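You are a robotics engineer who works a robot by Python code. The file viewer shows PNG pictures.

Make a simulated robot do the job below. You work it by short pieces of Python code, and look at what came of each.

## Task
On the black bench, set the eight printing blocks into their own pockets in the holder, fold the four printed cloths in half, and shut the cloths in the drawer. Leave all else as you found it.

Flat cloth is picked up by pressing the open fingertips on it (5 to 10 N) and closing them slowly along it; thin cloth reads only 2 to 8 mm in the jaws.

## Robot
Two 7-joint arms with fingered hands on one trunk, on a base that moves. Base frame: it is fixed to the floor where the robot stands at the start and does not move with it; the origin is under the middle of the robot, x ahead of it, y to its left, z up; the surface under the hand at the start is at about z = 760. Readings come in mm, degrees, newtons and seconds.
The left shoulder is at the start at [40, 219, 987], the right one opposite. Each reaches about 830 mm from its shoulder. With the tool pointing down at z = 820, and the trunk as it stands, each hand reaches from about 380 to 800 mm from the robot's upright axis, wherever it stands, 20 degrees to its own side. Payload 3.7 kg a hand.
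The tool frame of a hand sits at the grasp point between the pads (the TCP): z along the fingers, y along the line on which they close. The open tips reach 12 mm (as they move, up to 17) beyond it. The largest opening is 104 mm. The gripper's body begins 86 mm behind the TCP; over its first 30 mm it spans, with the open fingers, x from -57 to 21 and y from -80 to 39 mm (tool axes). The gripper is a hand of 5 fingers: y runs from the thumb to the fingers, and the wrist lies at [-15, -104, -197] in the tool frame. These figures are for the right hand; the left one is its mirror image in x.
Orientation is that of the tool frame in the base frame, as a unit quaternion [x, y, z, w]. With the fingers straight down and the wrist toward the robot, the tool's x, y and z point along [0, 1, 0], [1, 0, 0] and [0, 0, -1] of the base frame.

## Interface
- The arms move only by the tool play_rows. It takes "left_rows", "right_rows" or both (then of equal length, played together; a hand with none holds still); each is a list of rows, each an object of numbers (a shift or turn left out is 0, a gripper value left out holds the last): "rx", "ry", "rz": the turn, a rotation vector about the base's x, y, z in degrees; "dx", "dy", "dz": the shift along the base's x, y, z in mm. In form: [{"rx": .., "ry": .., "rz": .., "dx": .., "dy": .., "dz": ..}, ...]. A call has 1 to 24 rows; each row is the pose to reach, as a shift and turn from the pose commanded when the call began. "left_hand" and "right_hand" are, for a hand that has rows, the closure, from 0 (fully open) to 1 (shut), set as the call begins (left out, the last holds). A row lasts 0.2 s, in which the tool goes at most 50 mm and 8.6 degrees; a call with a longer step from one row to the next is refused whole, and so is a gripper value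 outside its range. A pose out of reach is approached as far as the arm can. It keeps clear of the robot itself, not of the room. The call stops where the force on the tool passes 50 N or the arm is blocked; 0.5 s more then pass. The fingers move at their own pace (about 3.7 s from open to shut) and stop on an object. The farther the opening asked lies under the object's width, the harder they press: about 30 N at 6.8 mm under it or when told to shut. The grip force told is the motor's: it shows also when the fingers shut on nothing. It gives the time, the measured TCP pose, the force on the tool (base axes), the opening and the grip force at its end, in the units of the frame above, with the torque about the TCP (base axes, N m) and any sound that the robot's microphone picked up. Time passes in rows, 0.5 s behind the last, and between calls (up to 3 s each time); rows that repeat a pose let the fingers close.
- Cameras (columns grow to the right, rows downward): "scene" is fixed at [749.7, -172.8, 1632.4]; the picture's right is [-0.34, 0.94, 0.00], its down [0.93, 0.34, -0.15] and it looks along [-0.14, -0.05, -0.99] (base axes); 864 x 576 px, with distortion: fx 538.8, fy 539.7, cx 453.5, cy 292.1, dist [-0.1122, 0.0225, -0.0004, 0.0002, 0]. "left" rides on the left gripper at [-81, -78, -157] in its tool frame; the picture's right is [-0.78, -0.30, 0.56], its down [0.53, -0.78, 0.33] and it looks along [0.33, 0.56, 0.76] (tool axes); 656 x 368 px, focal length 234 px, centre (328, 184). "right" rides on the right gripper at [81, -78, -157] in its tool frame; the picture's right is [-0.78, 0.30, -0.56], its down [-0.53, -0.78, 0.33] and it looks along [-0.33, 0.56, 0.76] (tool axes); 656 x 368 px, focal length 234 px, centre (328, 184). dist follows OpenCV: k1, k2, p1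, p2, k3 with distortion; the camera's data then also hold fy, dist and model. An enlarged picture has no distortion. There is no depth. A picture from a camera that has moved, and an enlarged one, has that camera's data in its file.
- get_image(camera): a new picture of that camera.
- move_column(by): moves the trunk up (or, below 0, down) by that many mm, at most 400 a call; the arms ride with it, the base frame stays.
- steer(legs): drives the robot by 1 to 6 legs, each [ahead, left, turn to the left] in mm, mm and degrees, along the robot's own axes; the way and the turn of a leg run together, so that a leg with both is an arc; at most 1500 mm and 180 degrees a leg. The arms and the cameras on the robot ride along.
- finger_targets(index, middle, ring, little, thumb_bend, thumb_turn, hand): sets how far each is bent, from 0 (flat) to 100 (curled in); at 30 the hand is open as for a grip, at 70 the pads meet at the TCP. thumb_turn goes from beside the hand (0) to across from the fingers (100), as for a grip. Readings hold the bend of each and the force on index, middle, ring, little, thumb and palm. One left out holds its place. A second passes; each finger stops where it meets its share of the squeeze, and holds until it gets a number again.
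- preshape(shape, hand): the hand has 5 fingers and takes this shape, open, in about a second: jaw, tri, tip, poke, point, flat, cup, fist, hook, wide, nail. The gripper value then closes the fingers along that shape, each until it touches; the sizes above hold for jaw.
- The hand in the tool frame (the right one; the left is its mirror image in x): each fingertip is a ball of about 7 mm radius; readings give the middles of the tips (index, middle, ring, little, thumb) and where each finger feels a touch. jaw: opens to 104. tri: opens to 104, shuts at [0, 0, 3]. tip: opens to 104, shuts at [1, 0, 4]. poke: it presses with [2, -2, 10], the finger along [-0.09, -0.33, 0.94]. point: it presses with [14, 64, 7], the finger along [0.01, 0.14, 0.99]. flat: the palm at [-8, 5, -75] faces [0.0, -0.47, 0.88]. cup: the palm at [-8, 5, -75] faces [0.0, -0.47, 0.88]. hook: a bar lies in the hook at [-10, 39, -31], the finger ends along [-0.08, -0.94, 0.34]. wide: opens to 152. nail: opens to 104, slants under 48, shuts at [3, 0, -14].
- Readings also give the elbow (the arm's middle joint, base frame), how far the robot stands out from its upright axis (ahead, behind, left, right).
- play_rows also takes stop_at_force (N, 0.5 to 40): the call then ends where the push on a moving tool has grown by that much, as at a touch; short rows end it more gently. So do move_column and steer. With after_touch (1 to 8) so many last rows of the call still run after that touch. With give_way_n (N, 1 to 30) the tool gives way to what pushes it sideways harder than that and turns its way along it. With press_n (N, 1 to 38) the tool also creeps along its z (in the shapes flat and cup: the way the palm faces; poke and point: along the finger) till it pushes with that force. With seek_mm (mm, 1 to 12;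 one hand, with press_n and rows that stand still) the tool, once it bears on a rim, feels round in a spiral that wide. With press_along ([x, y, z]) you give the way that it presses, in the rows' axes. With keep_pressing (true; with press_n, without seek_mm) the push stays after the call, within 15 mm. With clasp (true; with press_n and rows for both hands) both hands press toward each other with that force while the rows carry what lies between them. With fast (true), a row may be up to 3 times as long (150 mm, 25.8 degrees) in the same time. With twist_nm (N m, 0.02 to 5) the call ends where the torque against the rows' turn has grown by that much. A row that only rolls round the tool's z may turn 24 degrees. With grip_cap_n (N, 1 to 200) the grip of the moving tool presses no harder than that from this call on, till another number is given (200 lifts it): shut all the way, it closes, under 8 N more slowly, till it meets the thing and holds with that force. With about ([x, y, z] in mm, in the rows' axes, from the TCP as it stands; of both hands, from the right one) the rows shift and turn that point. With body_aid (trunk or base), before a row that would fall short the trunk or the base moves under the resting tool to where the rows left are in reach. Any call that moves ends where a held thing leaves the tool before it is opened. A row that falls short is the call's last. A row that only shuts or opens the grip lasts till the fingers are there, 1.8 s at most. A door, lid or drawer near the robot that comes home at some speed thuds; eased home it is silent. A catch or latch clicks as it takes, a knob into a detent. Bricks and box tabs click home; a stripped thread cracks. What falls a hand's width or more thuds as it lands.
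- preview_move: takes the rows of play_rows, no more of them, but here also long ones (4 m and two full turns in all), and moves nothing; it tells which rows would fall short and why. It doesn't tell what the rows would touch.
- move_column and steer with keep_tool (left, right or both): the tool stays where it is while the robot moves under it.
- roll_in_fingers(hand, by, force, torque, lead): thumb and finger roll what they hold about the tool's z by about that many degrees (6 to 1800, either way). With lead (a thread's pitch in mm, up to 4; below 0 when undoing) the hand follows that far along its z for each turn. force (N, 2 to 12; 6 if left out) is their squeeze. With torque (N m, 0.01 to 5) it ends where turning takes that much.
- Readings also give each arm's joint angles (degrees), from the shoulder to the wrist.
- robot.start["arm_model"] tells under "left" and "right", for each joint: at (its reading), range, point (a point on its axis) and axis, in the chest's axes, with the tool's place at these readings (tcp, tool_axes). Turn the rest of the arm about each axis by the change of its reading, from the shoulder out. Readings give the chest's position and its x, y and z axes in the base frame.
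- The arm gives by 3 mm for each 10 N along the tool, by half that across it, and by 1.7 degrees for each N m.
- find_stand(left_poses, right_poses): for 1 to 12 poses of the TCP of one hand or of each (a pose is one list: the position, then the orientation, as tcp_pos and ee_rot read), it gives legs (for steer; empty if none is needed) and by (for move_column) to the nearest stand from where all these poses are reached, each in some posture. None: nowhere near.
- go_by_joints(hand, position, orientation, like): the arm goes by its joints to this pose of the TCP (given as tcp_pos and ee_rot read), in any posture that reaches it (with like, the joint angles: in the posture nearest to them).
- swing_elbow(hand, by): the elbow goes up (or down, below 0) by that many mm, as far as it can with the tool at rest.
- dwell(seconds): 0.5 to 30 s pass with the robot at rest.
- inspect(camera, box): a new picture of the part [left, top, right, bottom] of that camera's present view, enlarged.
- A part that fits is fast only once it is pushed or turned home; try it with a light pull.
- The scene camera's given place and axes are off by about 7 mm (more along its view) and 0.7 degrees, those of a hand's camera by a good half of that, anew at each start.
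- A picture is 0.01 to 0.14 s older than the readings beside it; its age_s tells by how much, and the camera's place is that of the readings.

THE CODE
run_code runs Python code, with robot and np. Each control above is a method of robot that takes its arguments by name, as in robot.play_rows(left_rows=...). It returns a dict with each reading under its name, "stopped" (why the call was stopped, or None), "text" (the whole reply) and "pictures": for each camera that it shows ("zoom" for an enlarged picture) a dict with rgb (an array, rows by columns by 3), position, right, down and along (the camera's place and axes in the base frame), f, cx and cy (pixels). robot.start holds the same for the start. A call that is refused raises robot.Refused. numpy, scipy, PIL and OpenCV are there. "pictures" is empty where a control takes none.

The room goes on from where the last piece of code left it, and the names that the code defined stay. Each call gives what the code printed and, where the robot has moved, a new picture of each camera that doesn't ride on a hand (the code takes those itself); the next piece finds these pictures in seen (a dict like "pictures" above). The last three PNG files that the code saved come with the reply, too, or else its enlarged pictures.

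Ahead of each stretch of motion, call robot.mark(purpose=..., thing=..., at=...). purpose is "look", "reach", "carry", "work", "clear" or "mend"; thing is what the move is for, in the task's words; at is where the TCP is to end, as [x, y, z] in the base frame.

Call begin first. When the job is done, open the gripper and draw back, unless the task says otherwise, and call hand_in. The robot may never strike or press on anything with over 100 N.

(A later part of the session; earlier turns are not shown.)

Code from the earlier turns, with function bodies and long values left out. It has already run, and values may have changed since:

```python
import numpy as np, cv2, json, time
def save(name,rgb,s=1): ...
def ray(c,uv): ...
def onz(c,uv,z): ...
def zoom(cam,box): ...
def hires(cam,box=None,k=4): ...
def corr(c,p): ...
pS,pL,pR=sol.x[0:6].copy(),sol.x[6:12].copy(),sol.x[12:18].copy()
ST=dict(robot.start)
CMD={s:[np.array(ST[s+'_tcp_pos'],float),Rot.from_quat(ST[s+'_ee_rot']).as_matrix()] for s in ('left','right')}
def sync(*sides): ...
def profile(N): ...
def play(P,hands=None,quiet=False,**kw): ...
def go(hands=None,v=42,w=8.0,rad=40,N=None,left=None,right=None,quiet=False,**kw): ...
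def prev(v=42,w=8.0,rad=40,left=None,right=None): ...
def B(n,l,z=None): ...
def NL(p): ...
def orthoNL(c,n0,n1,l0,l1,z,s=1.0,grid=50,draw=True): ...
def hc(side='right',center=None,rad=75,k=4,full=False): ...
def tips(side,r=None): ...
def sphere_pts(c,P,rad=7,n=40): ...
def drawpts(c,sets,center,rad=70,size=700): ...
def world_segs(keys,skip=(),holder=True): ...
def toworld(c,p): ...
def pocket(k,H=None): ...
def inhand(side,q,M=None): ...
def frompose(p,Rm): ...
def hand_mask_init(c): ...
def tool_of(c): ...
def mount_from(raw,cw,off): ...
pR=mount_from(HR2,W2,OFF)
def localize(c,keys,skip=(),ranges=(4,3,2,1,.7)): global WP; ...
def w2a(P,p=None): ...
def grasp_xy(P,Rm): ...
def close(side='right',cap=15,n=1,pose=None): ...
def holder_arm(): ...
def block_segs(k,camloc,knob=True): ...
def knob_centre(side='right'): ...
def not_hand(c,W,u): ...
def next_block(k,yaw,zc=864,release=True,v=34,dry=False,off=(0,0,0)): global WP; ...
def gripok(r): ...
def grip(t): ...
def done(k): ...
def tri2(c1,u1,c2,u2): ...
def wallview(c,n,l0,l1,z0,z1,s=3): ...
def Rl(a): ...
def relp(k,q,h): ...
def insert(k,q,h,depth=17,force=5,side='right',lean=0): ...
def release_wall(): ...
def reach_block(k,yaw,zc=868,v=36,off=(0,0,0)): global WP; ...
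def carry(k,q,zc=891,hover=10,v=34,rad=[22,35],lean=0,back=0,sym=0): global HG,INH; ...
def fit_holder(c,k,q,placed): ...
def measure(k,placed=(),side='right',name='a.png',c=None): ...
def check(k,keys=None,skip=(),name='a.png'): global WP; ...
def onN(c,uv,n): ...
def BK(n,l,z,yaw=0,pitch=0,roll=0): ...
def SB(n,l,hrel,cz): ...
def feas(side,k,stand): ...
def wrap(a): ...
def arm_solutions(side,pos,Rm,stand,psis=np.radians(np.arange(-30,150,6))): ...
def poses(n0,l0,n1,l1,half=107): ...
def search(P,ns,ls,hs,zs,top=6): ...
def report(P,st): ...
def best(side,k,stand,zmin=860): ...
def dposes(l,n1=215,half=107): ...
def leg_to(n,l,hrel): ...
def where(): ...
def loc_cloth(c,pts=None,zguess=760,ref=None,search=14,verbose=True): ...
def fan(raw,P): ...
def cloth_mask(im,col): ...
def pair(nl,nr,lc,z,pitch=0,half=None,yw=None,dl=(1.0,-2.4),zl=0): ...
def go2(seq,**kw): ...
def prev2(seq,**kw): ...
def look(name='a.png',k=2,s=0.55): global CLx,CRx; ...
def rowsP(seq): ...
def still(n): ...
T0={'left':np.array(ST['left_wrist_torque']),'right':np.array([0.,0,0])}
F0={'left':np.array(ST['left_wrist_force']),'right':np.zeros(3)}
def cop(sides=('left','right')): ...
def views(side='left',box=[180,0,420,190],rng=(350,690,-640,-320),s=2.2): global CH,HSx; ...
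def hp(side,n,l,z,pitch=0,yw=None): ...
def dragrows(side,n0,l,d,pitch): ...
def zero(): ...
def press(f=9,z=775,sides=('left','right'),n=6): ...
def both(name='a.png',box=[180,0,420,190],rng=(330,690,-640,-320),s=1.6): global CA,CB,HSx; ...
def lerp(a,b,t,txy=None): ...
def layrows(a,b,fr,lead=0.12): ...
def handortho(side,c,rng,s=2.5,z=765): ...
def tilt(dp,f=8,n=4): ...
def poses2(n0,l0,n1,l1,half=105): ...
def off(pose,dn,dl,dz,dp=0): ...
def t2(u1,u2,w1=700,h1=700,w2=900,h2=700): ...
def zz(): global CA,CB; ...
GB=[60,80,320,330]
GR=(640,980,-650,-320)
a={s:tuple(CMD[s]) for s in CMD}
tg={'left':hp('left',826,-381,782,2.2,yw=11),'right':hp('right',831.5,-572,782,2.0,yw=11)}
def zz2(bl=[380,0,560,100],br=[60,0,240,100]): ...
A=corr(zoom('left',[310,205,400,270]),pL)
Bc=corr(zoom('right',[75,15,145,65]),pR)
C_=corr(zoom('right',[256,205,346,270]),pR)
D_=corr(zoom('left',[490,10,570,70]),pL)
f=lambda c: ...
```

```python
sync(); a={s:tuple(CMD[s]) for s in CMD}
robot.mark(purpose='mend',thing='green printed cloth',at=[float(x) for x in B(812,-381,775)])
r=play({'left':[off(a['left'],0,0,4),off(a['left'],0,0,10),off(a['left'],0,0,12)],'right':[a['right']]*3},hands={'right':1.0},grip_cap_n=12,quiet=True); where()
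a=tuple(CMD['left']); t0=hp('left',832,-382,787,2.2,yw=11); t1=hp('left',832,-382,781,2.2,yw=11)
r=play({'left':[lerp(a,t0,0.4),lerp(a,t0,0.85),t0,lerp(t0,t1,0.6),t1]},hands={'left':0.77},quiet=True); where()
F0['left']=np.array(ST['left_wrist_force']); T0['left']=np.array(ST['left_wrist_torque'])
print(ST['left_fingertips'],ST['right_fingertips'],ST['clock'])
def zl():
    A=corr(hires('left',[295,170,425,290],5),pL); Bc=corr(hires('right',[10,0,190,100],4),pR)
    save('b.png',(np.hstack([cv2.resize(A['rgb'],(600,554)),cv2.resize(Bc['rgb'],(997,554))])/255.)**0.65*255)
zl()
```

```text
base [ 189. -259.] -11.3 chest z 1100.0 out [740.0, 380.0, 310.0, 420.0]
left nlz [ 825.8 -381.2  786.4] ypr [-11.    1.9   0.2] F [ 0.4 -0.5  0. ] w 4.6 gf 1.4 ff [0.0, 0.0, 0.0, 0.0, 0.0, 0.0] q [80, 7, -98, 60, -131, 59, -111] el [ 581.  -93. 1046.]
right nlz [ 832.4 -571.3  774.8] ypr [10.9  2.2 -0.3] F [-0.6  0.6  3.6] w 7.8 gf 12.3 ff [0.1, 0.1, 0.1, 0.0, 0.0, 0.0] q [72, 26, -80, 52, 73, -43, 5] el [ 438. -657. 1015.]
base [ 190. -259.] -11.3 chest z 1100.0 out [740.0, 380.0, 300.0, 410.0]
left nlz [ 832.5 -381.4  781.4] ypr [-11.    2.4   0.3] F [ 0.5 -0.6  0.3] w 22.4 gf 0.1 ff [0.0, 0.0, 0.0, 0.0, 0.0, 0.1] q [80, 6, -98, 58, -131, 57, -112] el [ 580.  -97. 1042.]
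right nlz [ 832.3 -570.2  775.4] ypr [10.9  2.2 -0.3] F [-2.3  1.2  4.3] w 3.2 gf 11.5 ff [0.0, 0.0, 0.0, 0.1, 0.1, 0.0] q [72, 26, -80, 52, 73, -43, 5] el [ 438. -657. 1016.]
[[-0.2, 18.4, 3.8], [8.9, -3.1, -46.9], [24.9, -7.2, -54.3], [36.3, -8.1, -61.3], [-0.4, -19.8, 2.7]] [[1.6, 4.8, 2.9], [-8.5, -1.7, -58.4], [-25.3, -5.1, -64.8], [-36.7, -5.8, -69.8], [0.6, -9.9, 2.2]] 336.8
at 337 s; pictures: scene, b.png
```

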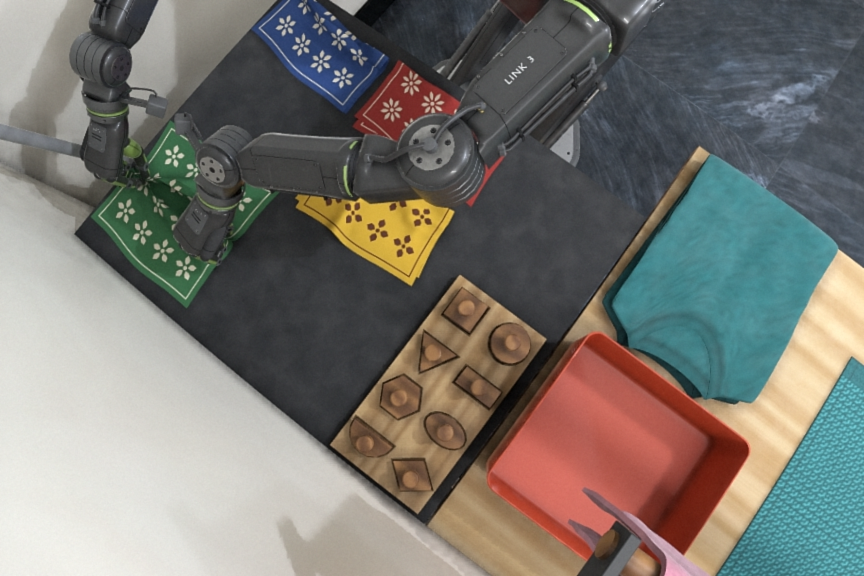

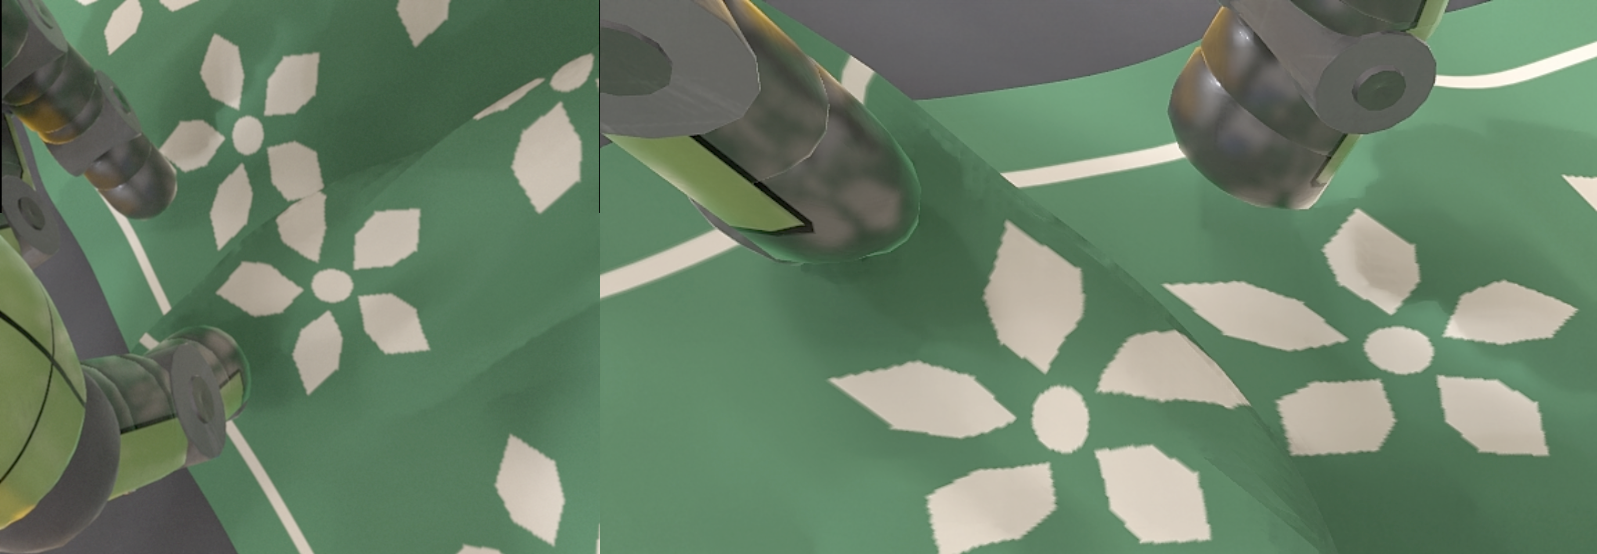

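```python
t1=hp('left',832,-382,775.5,2.2,yw=11)
r=play({'left':[lerp(tuple(CMD['left']),t1,0.6,1)]+[t1]*2},press_n=4.5,quiet=True); cop(('left',))
a=tuple(CMD['left'])
r=play({'left':[off(a,-13*t,0,0) for t in profile(4)]},press_n=4.5,quiet=True); where(); cop(('left',))
print(ST['left_fingertips'],ST['clock'])
zl()
```

```text
left F [-1.1  0.8  6.6] T [ 0.03  0.08 -0.02] centre of pressure n,l [-12.   1.]
base [ 190. -259.] -11.3 chest z 1100.0 out [740.0, 380.0, 310.0, 410.0]
left nlz [ 820.8 -381.4  775.2] ypr [-11.    2.6   0.3] F [ 3.4 -0.5  4.5] w 23.0 gf 0.1 ff [0.1, 0.0, 0.1, 0.0, 0.0, 0.0] q [80, 7, -99, 61, -133, 58, -109] el [ 580.  -92. 1040.]
right nlz [ 832.4 -570.3  775.3] ypr [10.9  2.2 -0.3] F [-2.   1.4  4.5] w 3.2 gf 12.0 ff [0.1, 0.1, 0.0, 0.0, 0.1, 0.0] q [72, 26, -80, 52, 73, -43, 5] el [ 438. -656. 1015.]
left F [ 2.8 -0.8  4.2] T [ 0.03  0.07 -0.04] centre of pressure n,l [-19.   2.]
[[-0.2, 18.4, 3.8], [8.9, -3.1, -46.9], [24.9, -7.2, -54.3], [36.3, -8.1, -61.3], [-1.1, -18.0, 1.9]] 338.9
at 339 s; pictures: scene, b.png
```

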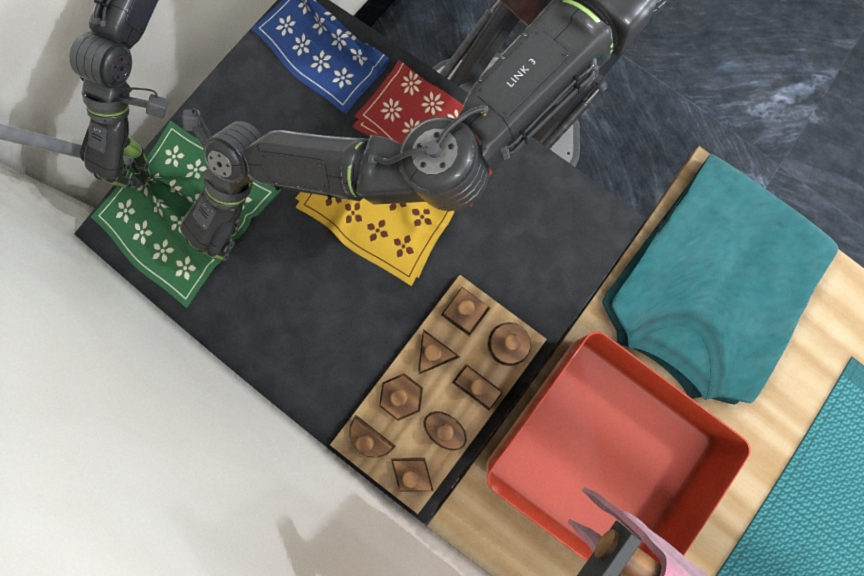

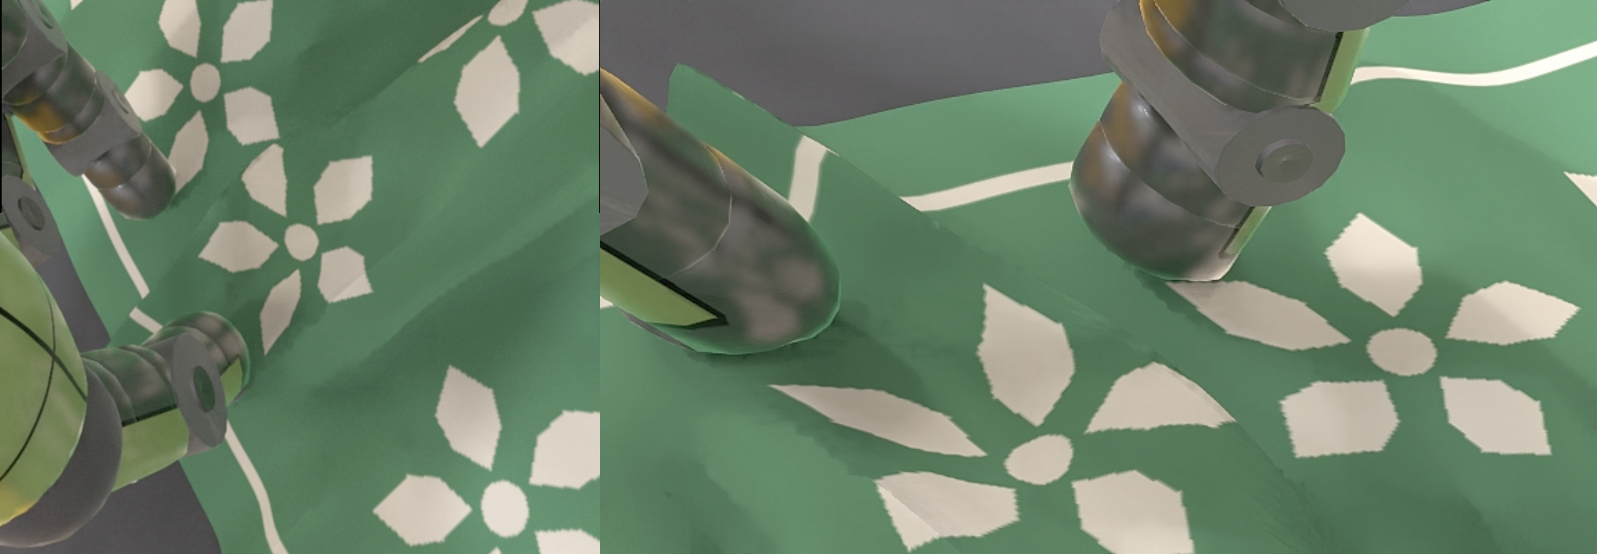

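```python
robot.mark(purpose='work',thing='green printed cloth',at=[float(x) for x in B(819,-381,775)])
a=tuple(CMD['left'])
r=play({'left':[off(a,-0.5,0,0,-1.2),off(a,-1,0,0,-2.2),off(a,-1,0,0,-2.2)]},press_n=6,quiet=True); where(); cp=cop(('left',))
print(ST['left_fingertips'],ST['clock'])
zl()
```

```text
base [ 190. -259.] -11.3 chest z 1100.0 out [740.0, 380.0, 310.0, 410.0]
left nlz [ 819.2 -382.   775.3] ypr [-11.    0.6  -0.2] F [ 2.8 -1.2  5.5] w 23.4 gf 0.1 ff [0.0, 0.1, 0.0, 0.0, 0.0, 0.1] q [80, 7, -98, 60, -130, 58, -111] el [ 580.  -94. 1040.]
right nlz [ 832.3 -570.4  775.4] ypr [10.9  2.2 -0.3] F [-1.7  1.8  4.1] w 3.2 gf 11.9 ff [0.0, 0.1, 0.0, 0.0, 0.1, 0.0] q [72, 26, -80, 52, 73, -43, 5] el [ 438. -656. 1015.]
left F [ 2.  -1.3  5.2] T [ 0.06  0.09 -0.01] centre of pressure n,l [-20.   5.]
[[-0.2, 18.4, 3.8], [8.9, -3.1, -46.9], [24.9, -7.2, -54.3], [36.3, -8.1, -61.3], [0.1, -21.2, 3.0]] 340.0
at 340 s; pictures: scene, b.png
```

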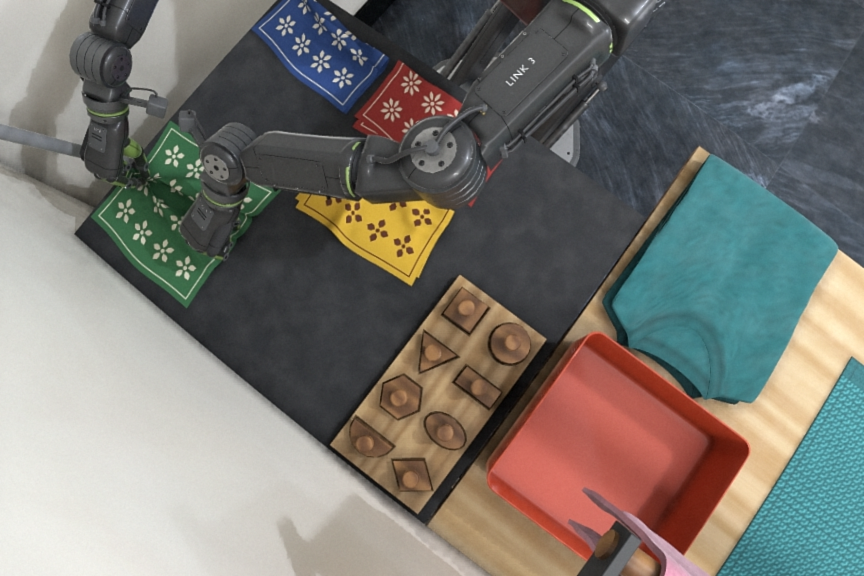

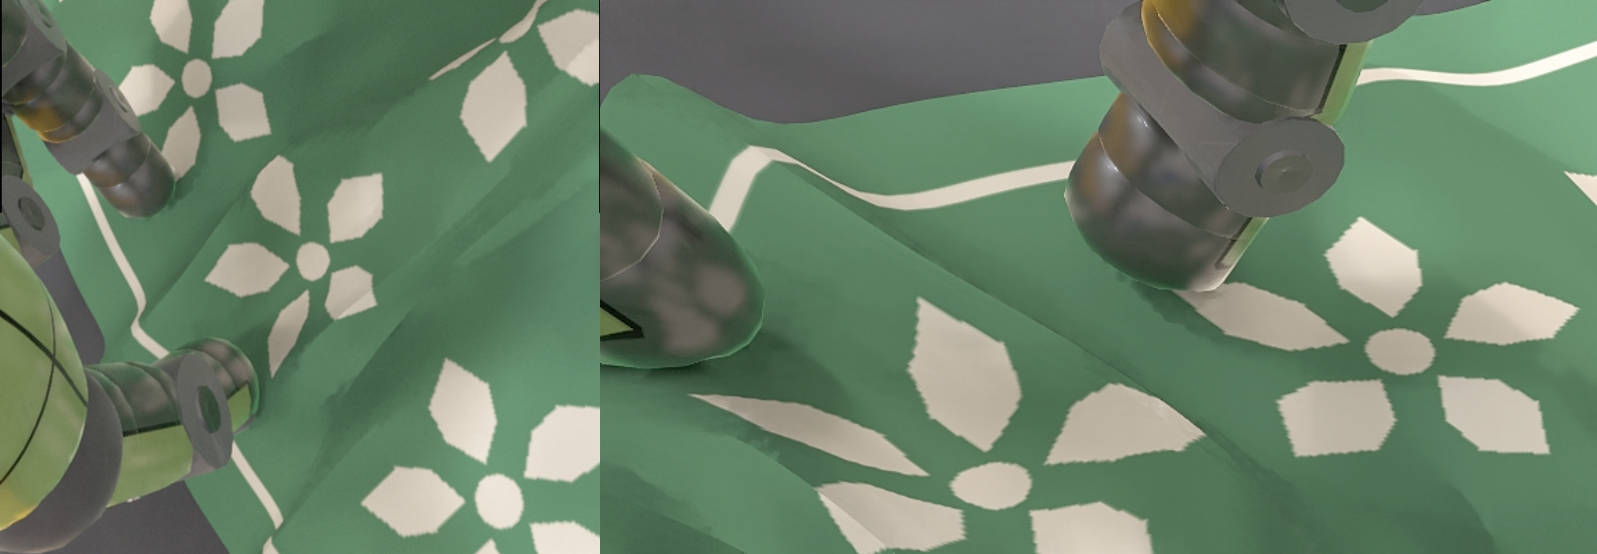

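```python
a=tuple(CMD['left'])
r=play({'left':[off(a,0,0,0,-0.5),off(a,0,0,0,-0.8),off(a,0,0,0,-0.9),off(a,0,0,0,-0.9),off(a,0,0,0,-0.9)]},hands={'left':1.0},press_n=7,grip_cap_n=7.5,quiet=True); where(); cp=cop(('left',))
print(ST['left_fingertips'],ST['clock'])
zl()
```

```text
base [ 190. -259.] -11.3 chest z 1100.0 out [740.0, 380.0, 300.0, 410.0]
left nlz [ 819.4 -383.2  775.6] ypr [-11.   -0.5  -0.5] F [ 2.3 -1.5  7.8] w 0.6 gf 1.6 ff [1.0, 0.1, 0.0, 0.0, 0.1, 0.1] q [80, 6, -97, 59, -129, 58, -113] el [ 580.  -96. 1040.]
right nlz [ 832.3 -570.3  775.4] ypr [10.9  2.2 -0.3] F [-1.4  1.5  3.8] w 3.2 gf 11.7 ff [0.0, 0.0, 0.0, 0.0, 0.0, 0.0] q [72, 26, -80, 52, 73, -43, 5] el [ 438. -656. 1015.]
left F [ 1.5 -1.4  7.5] T [-0.06 -0.11 -0.03] centre of pressure n,l [17. -4.]
[[-0.6, 14.1, 5.4], [9.6, -4.7, -47.1], [24.9, -7.2, -54.3], [36.3, -8.1, -61.3], [-0.5, -2.8, 2.4]] 341.5
at 342 s; pictures: scene, b.png
```

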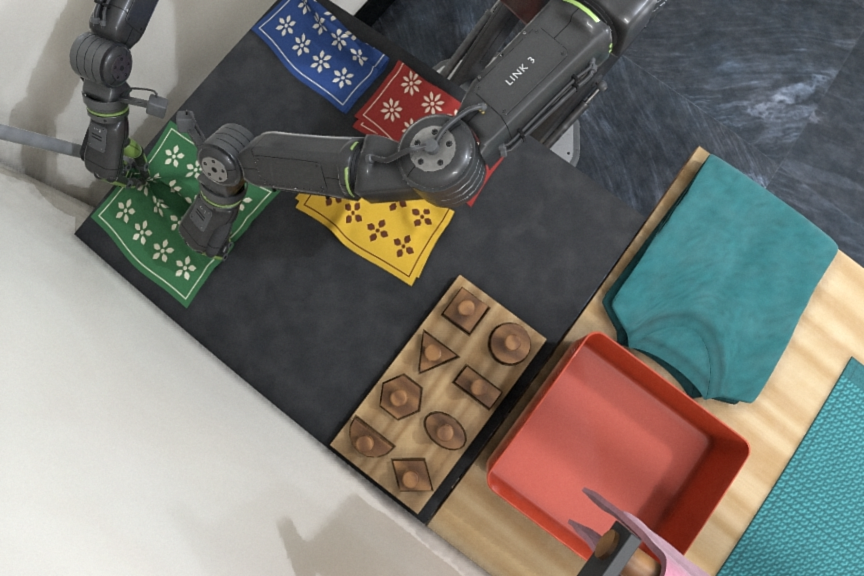

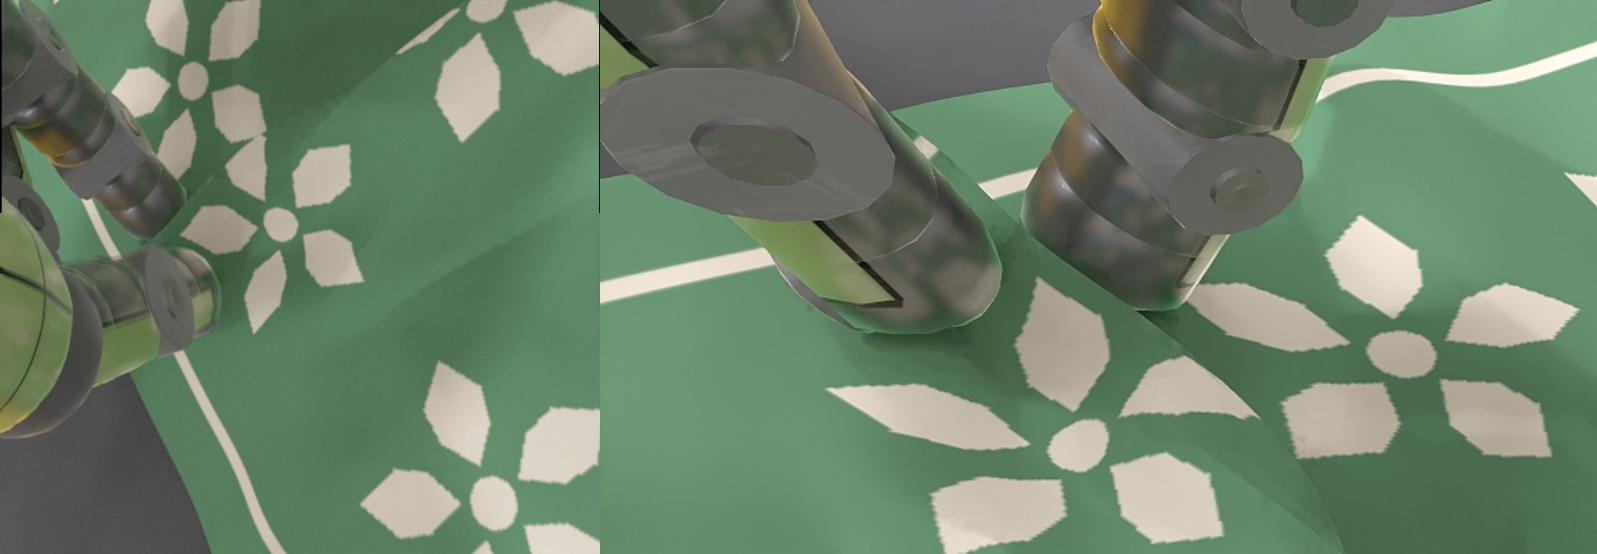

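```python
A=corr(zoom('left',[305,200,395,265]),pL); Bc=corr(zoom('right',[45,10,135,70]),pR)
f=lambda c: cv2.resize((c['rgb']/255.)**0.6*255,(800,449))
save('b.png',np.hstack([f(A),f(Bc)]))
```

```text
at 342 s; pictures: b.png
```

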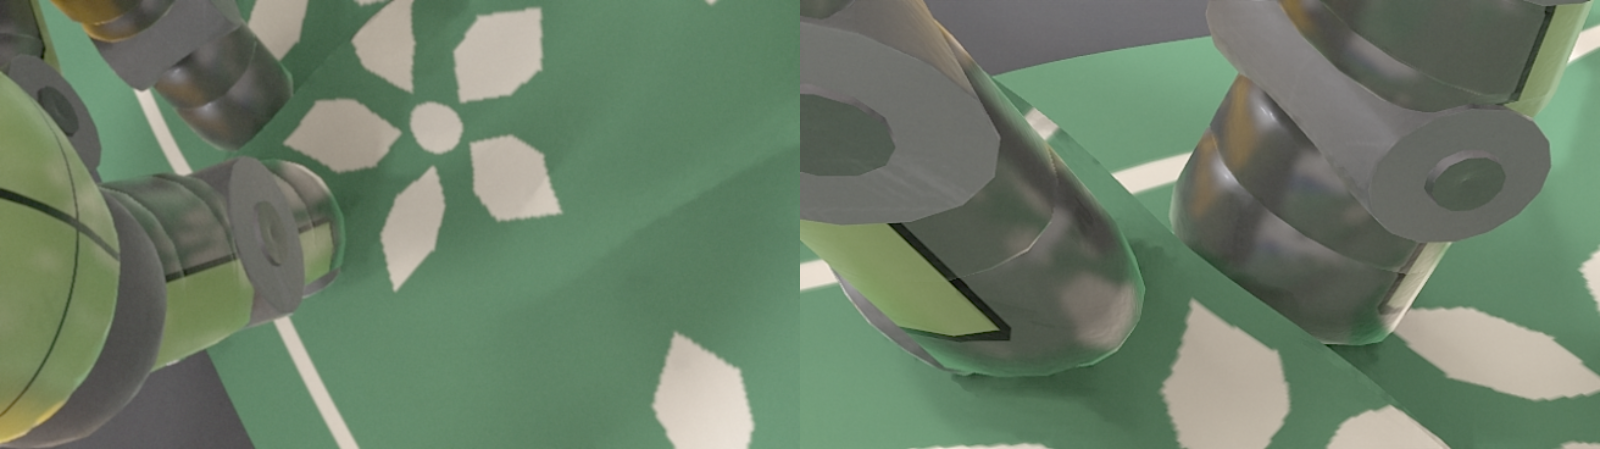

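```python
sync('left'); a=tuple(CMD['left'])
robot.mark(purpose='mend',thing='green printed cloth',at=[float(x) for x in B(836,-381,775)])
r=play({'left':[off(a,0,0,9),off(a,0,0,22),off(a,2,0,30)]},hands={'left':0.85},quiet=True); sync('left'); a=tuple(CMD['left'])
t0=hp('left',836,-381.5,799,0.8,yw=11); t1=hp('left',836,-381.5,783,0.8,yw=11)
r=play({'left':[lerp(a,t0,0.4),lerp(a,t0,0.8),t0,t0,t0,lerp(t0,t1,0.35),lerp(t0,t1,0.75),t1]},hands={'left':0.5},quiet=True); where()
F0['left']=np.array(ST['left_wrist_force']); T0['left']=np.array(ST['left_wrist_torque'])
print(ST['left_fingertips'],ST['clock'])
def zl():
    A=corr(hires('left',[290,160,430,300],4),pL); Bc=corr(hires('right',[10,0,220,110],3),pR)
    save('b.png',(np.hstack([cv2.resize(A['rgb'],(554,554)),cv2.resize(Bc['rgb'],(1058,554))])/255.)**0.65*255)
zl()
```

```text
base [ 190. -259.] -11.3 chest z 1100.0 out [740.0, 380.0, 300.0, 420.0]
left nlz [ 836.5 -382.   782.8] ypr [-11.    0.8   0.2] F [ 0.4 -0.6  0.2] w 50.7 gf 0.1 ff [0.0, 0.0, 0.1, 0.1, 0.1, 0.0] q [80, 5, -97, 54, -128, 57, -115] el [ 579. -104. 1044.]
right nlz [ 832.4 -570.4  775.3] ypr [10.9  2.2 -0.3] F [-2.4  1.3  4.5] w 3.2 gf 12.4 ff [0.0, 0.1, 0.1, 0.0, 0.1, 0.0] q [72, 26, -80, 52, 73, -43, 5] el [ 438. -657. 1016.]
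[[0.1, 33.5, 4.4], [9.5, -3.2, -46.4], [24.9, -7.2, -54.3], [37.0, -8.4, -61.7], [0.5, -33.6, 2.4]] 344.5
at 345 s; pictures: scene, b.png
```

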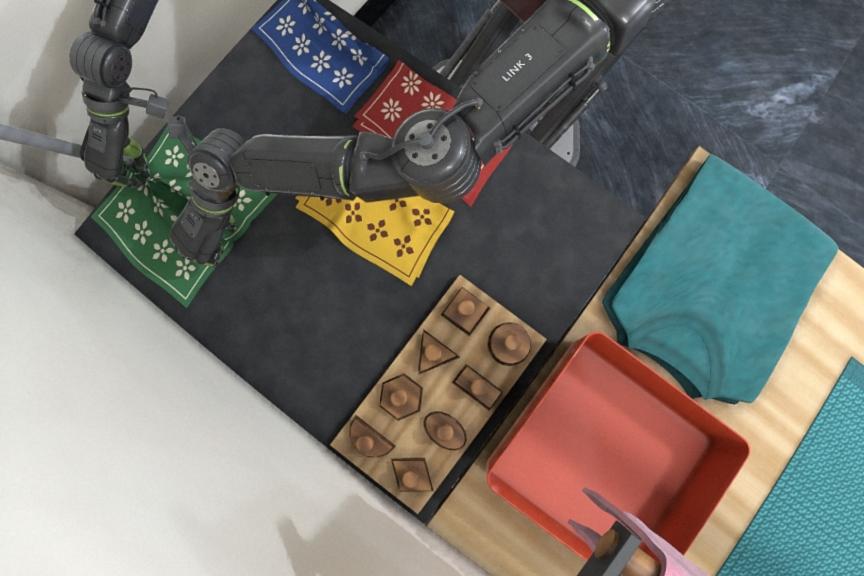

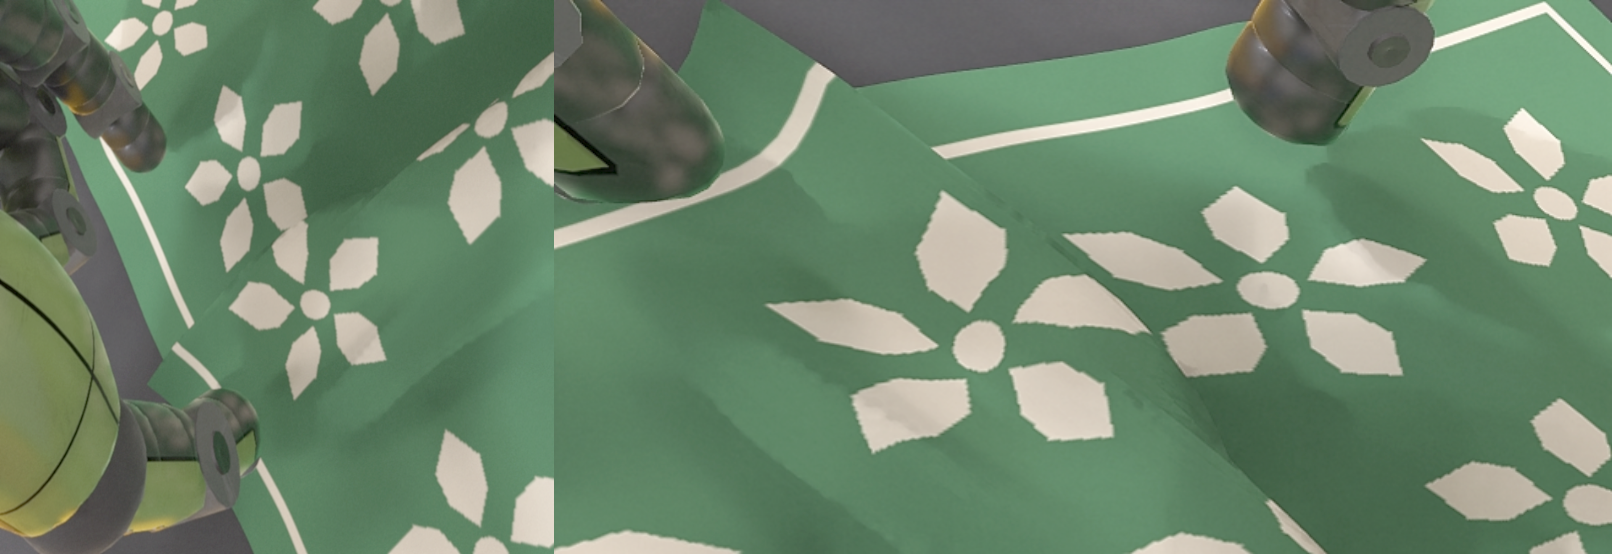

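```python
A=corr(hires('left',[290,160,430,300],4),pL); Bc=corr(hires('right',[10,0,220,110],3),pR)
def uA(u): return np.array(u)*np.array([A['rgb'].shape[1]/554,A['rgb'].shape[0]/554])
def uB(u): return (np.array(u)-[554,0])*np.array([Bc['rgb'].shape[1]/1058,Bc['rgb'].shape[0]/554])
# shift the right camera so that flat far flower agrees with the left camera's bench plane
zb=765-4.6
Xf=onz(A,[uA((248,173))],zb+0.5)[0]; d=ray(Bc,[uB((1268,290))])[0]; t=(Xf-Bc['position'])@d; Bc2=dict(Bc); Bc2['position']=Xf-d*t; print('shift',(Bc2['position']-Bc['position']).round(1))
for nm,u1,u2 in (('far flower',(248,173),(1268,290)),('near flower',(315,304),(980,346)),('crest line',(176,345),(824,68)),('crest edge',(148,384),(710,2)),('near petal L tip',(229,307),(943,191)),('far petal near tip',(227,270),(1064,235)),('near petal near tip',(294,399),(766,304)),('row1 flower',(162,22),(1555,202))):
    X,e=tri2(A,uA(u1),Bc2,uB(u2)); print(nm,np.r_[NL(X),X[2]-zb].round(1),round(e,1))
print('foot line',NL(onz(Bc2,[uB((770,158))],zb)[0]).round(1),'far line',NL(onz(Bc2,[uB((940,154))],zb)[0]).round(1),NL(onz(A,[uA((190,325))],zb)[0]).round(1))
```

```text
shift [0.1 0.2 0.2]
far flower [ 849.4 -402.3    0.5] 0.0
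near flower [ 811.7 -401.5    7. ] 0.0
crest line [ 823.4 -371.1   15.8] 0.0
crest edge [ 821.6 -360.3   15.3] 0.7
near petal L tip [ 822.9 -385.1   11.3] 0.1
far petal near tip [ 836.2 -384.5   -1.4] 0.2
near petal near tip [ 802.3 -385.     1.3] 0.3
row1 flower [ 905.3 -403.2   -1.2] 0.3
foot line [ 817.6 -366.4] far line [ 833.  -370.6] [ 832.4 -369.6]
at 345 s; pictures: 1705_zoom.png, 1706_zoom.png, 1707_zoom.png
```

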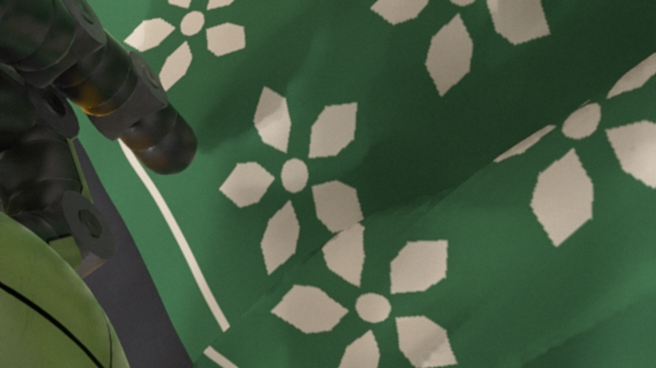

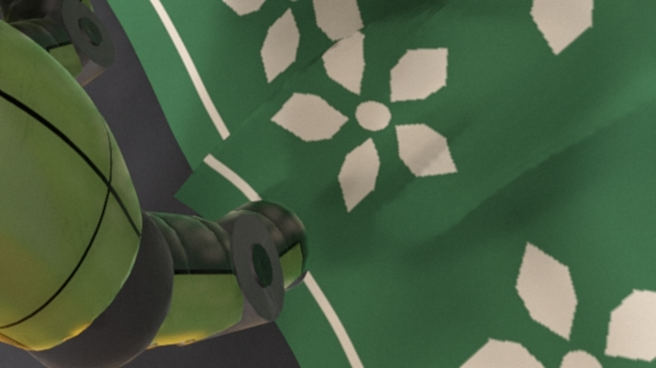

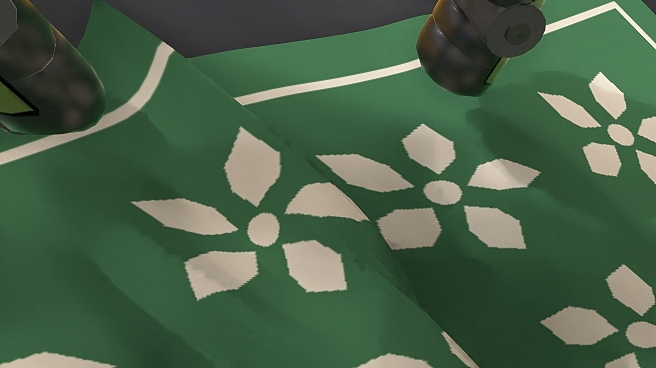

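```python
robot.mark(purpose='work',thing='green printed cloth',at=[float(x) for x in B(821,-375,775.5)])
a=tuple(CMD['left']); t1=hp('left',821,-375,775.6,1.1,yw=9)
r=play({'left':[lerp(a,t1,tz,t) for tz,t in ((0.1,0.3),(0.35,0.7),(0.7,0.95),(0.95,1),(1,1))]},hands={'left':0.7},quiet=True); where(); cop(('left',))
print(ST['left_fingertips'],ST['clock'])
r=play({'left':[t1]*4},hands={'left':1.0},grip_cap_n=11,quiet=True); where(); cop(('left',))
print(ST['left_fingertips'],ST['clock'])
A=corr(zoom('left',[305,200,395,265]),pL); Bc=corr(zoom('right',[25,0,125,65]),pR)
f=lambda c: cv2.resize((c['rgb']/255.)**0.6*255,(800,449))
save('b.png',np.hstack([f(A),f(Bc)]))
```

```text
base [ 190. -259.] -11.3 chest z 1100.0 out [740.0, 380.0, 310.0, 410.0]
left nlz [ 821.6 -375.   775.8] ypr [-9.2  1.5  0.3] F [ 1.1 -0.7  1. ] w 28.3 gf 0.0 ff [0.0, 0.0, 0.1, 0.1, 0.0, 0.0] q [80, 7, -99, 61, -132, 59, -108] el [ 580.  -91. 1042.]
right nlz [ 832.3 -570.4  775.3] ypr [10.9  2.2 -0.3] F [-2.2  1.5  4.4] w 3.2 gf 12.6 ff [0.0, 0.1, 0.1, 0.0, 0.0, 0.0] q [72, 26, -80, 52, 73, -43, 5] el [ 438. -657. 1016.]
left F [ 0.6 -0.3  0.8] T [-0.01  0.03 -0.01] centre of pressure n,l [-30. -18.]
[[-1.2, 22.7, 4.3], [8.7, -4.1, -47.0], [25.1, -6.9, -56.7], [36.0, -8.1, -61.3], [0.0, -21.5, 3.3]] 346.0
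base [ 190. -259.] -11.3 chest z 1100.0 out [740.0, 380.0, 310.0, 410.0]
left nlz [ 821.  -375.6  776.3] ypr [-9.2  1.5  0.3] F [-0.3 -1.4  2. ] w 0.0 gf 10.8 ff [0.0, 0.0, 0.1, 0.1, 0.1, 0.0] q [80, 7, -99, 61, -132, 59, -108] el [ 580.  -91. 1042.]
right nlz [ 832.3 -570.4  775.3] ypr [10.9  2.2 -0.3] F [-1.8  1.7  4.2] w 3.2 gf 12.3 ff [0.0, 0.0, 0.1, 0.1, 0.0, 0.1] q [72, 26, -80, 52, 73, -43, 5] el [ 438. -657. 1015.]
left F [-0.9 -0.6  1.8] T [-0.05 -0.   -0.02] centre of pressure n,l [  9. -28.]
[[-1.0, 5.1, 4.6], [7.7, -2.4, -58.4], [24.0, -5.8, -64.3], [36.8, -6.6, -70.6], [2.2, -9.6, 4.7]] 348.7
at 349 s; pictures: scene, b.png
```

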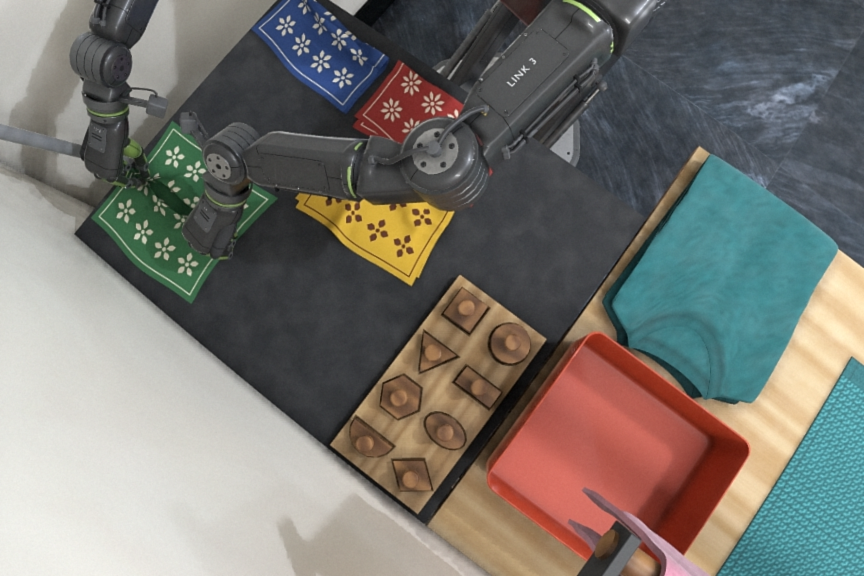

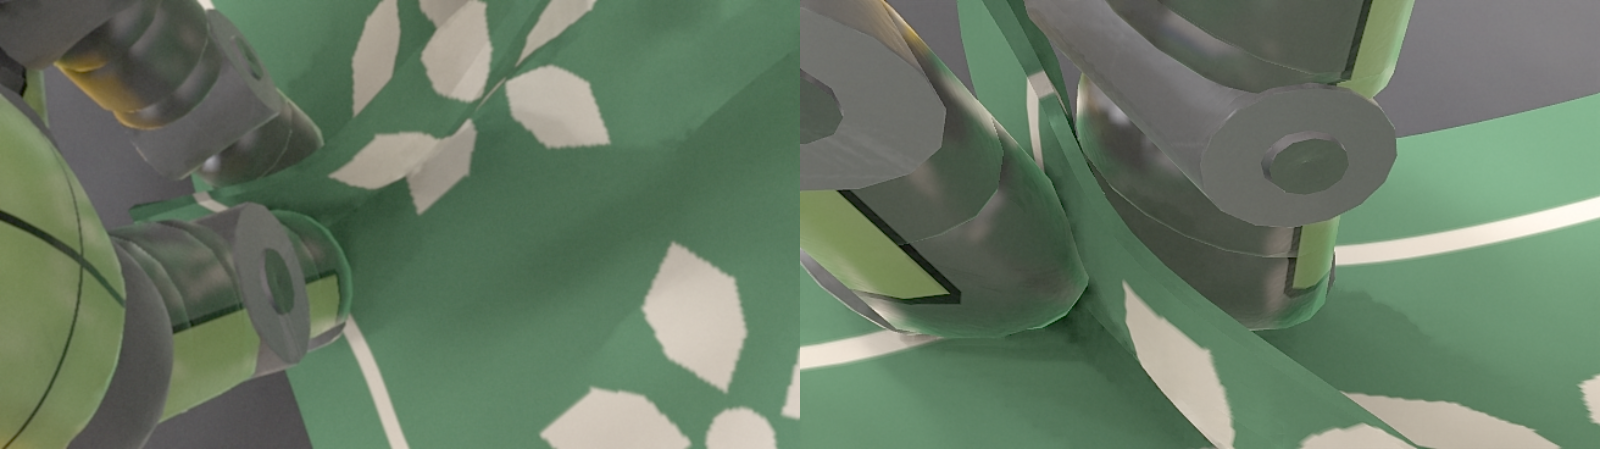

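```python
sync(); a={s:tuple(CMD[s]) for s in CMD}
robot.mark(purpose='work',thing='green printed cloth',at=[float(x) for x in off(a['right'],-8,0,28)[0]])
P={s:[off(a[s],dn*(1.5 if s=='right' else 0.6),0,dz) for dn,dz in ((0,1.5),(0,4),(-0.5,8),(-1.5,14),(-3.5,21),(-6,29))] for s in a}
r=play(P,hands={'left':1.0,'right':1.0},grip_cap_n=12,quiet=True); where()
print(ST['left_fingertips'],ST['right_fingertips'],ST['clock'])
both('a.png',box=GB,rng=GR); look('b.png')
```

```text
base [ 190. -259.] -11.3 chest z 1100.0 out [730.0, 380.0, 320.0, 430.0]
left nlz [ 818.1 -374.8  803.9] ypr [-9.2  1.5  0.3] F [ 0.2 -0.7  0. ] w 0.0 gf 12.0 ff [0.0, 0.0, 0.0, 0.0, 0.0, 0.1] q [83, 9, -98, 65, -130, 62, -108] el [ 584.  -83. 1058.]
right nlz [ 822.8 -571.7  801.8] ypr [10.8  2.  -0.3] F [-0.3  0.1 -0.3] w 3.2 gf 11.7 ff [0.0, 0.0, 0.0, 0.0, 0.0, 0.0] q [74, 30, -80, 59, 71, -46, 9] el [ 430. -673. 1027.]
[[-0.8, 4.8, 4.4], [8.4, -1.6, -59.2], [25.4, -4.1, -65.4], [36.8, -6.6, -70.6], [2.0, -8.7, 4.3]] [[1.6, 4.8, 2.9], [-8.5, -1.7, -58.4], [-25.3, -5.1, -64.8], [-36.7, -5.8, -69.8], [-0.2, -9.3, 1.4]] 350.7
at 351 s; pictures: scene, a.png, b.png
```

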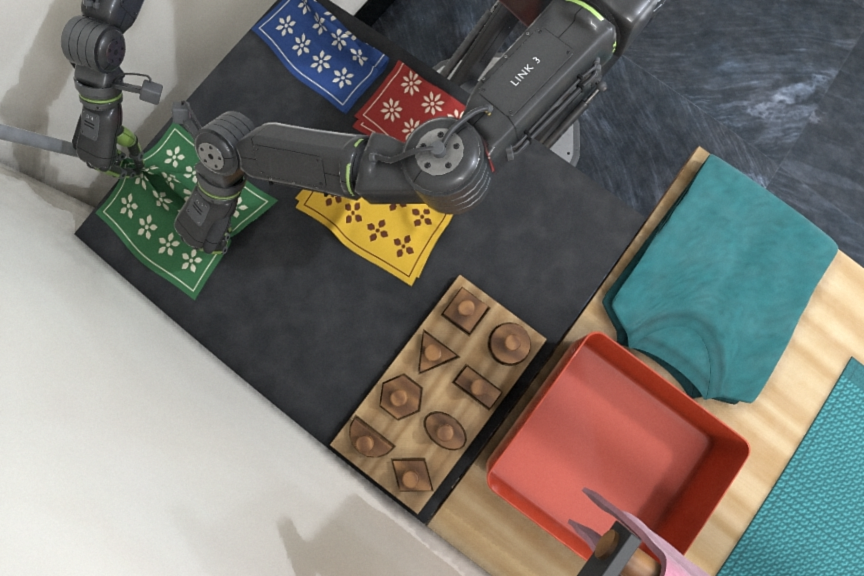

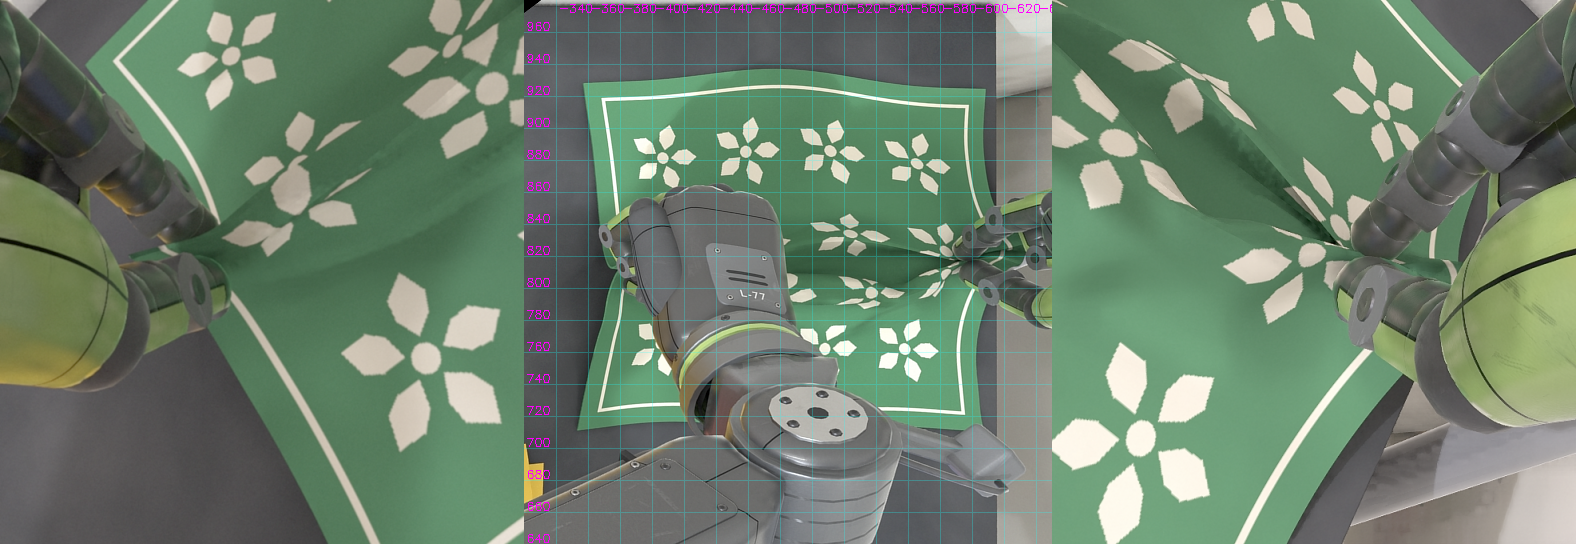

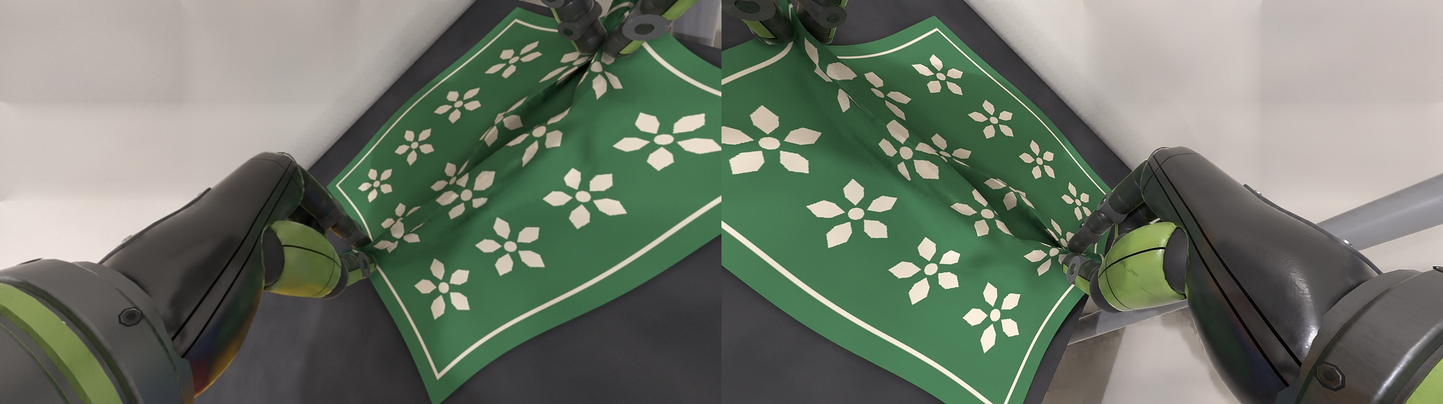

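```python
sync(); a={s:tuple(CMD[s]) for s in CMD}
top={'left':hp('left',736,-372,908,1.5,yw=9),'right':hp('right',734,-568,908,2,yw=10)}
end={'left':hp('left',585,-372,778,8,yw=9),'right':hp('right',583,-568,778,8,yw=10)}
prev(left=[top['left'],end['left']],right=[top['right'],end['right']])
robot.mark(purpose='work',thing='green printed cloth',at=[float(x) for x in top['right'][0]])
P={s:[lerp(a[s],top[s],t,t**1.3) for t in profile(9)] for s in a}
r=play(P,quiet=True); where()
look('a.png')
c=corr(hires('scene',[60,0,360,300],3),pS); save('b.png',(orthoNL(c,520,900,-660,-320,765,2,20)/255.)**0.8*255)
```

```text
10 rows: every row is in reach
left fingertips at the last pose, as now bent (base frame): [[453.0, -532.0, 774.0], [442.0, -519.0, 837.0], [447.0, -502.0, 843.0], [450.0, -490.0, 848.0], [441.0, -524.0, 773.0]]
right fingertips at the last pose, as now bent (base frame): [[394.0, -714.0, 776.0], [377.0, -721.0, 835.0], [371.0, -737.0, 842.0], [368.0, -748.0, 847.0], [380.0, -714.0, 775.0]]
base [ 190. -259.] -11.3 chest z 1100.1 out [640.0, 380.0, 340.0, 510.0]
left nlz [ 735.9 -372.6  908.5] ypr [-9.1  1.5  0.2] F [ 0.3 -0.4 -0.2] w 0.0 gf 12.2 ff [0.0, 0.1, 0.1, 0.0, 0.0, 0.0] q [93, 15, -94, 90, -125, 80, -98] el [ 588.  -49. 1118.]
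right nlz [ 734.  -567.7  908. ] ypr [10.2  2.2 -0.4] F [-0.2  0.3 -0.5] w 3.2 gf 12.4 ff [0.0, 0.0, 0.1, 0.1, 0.0, 0.1] q [82, 47, -78, 92, 68, -60, 26] el [ 369. -740. 1072.]
at 354 s; pictures: scene, a.png, b.png
```

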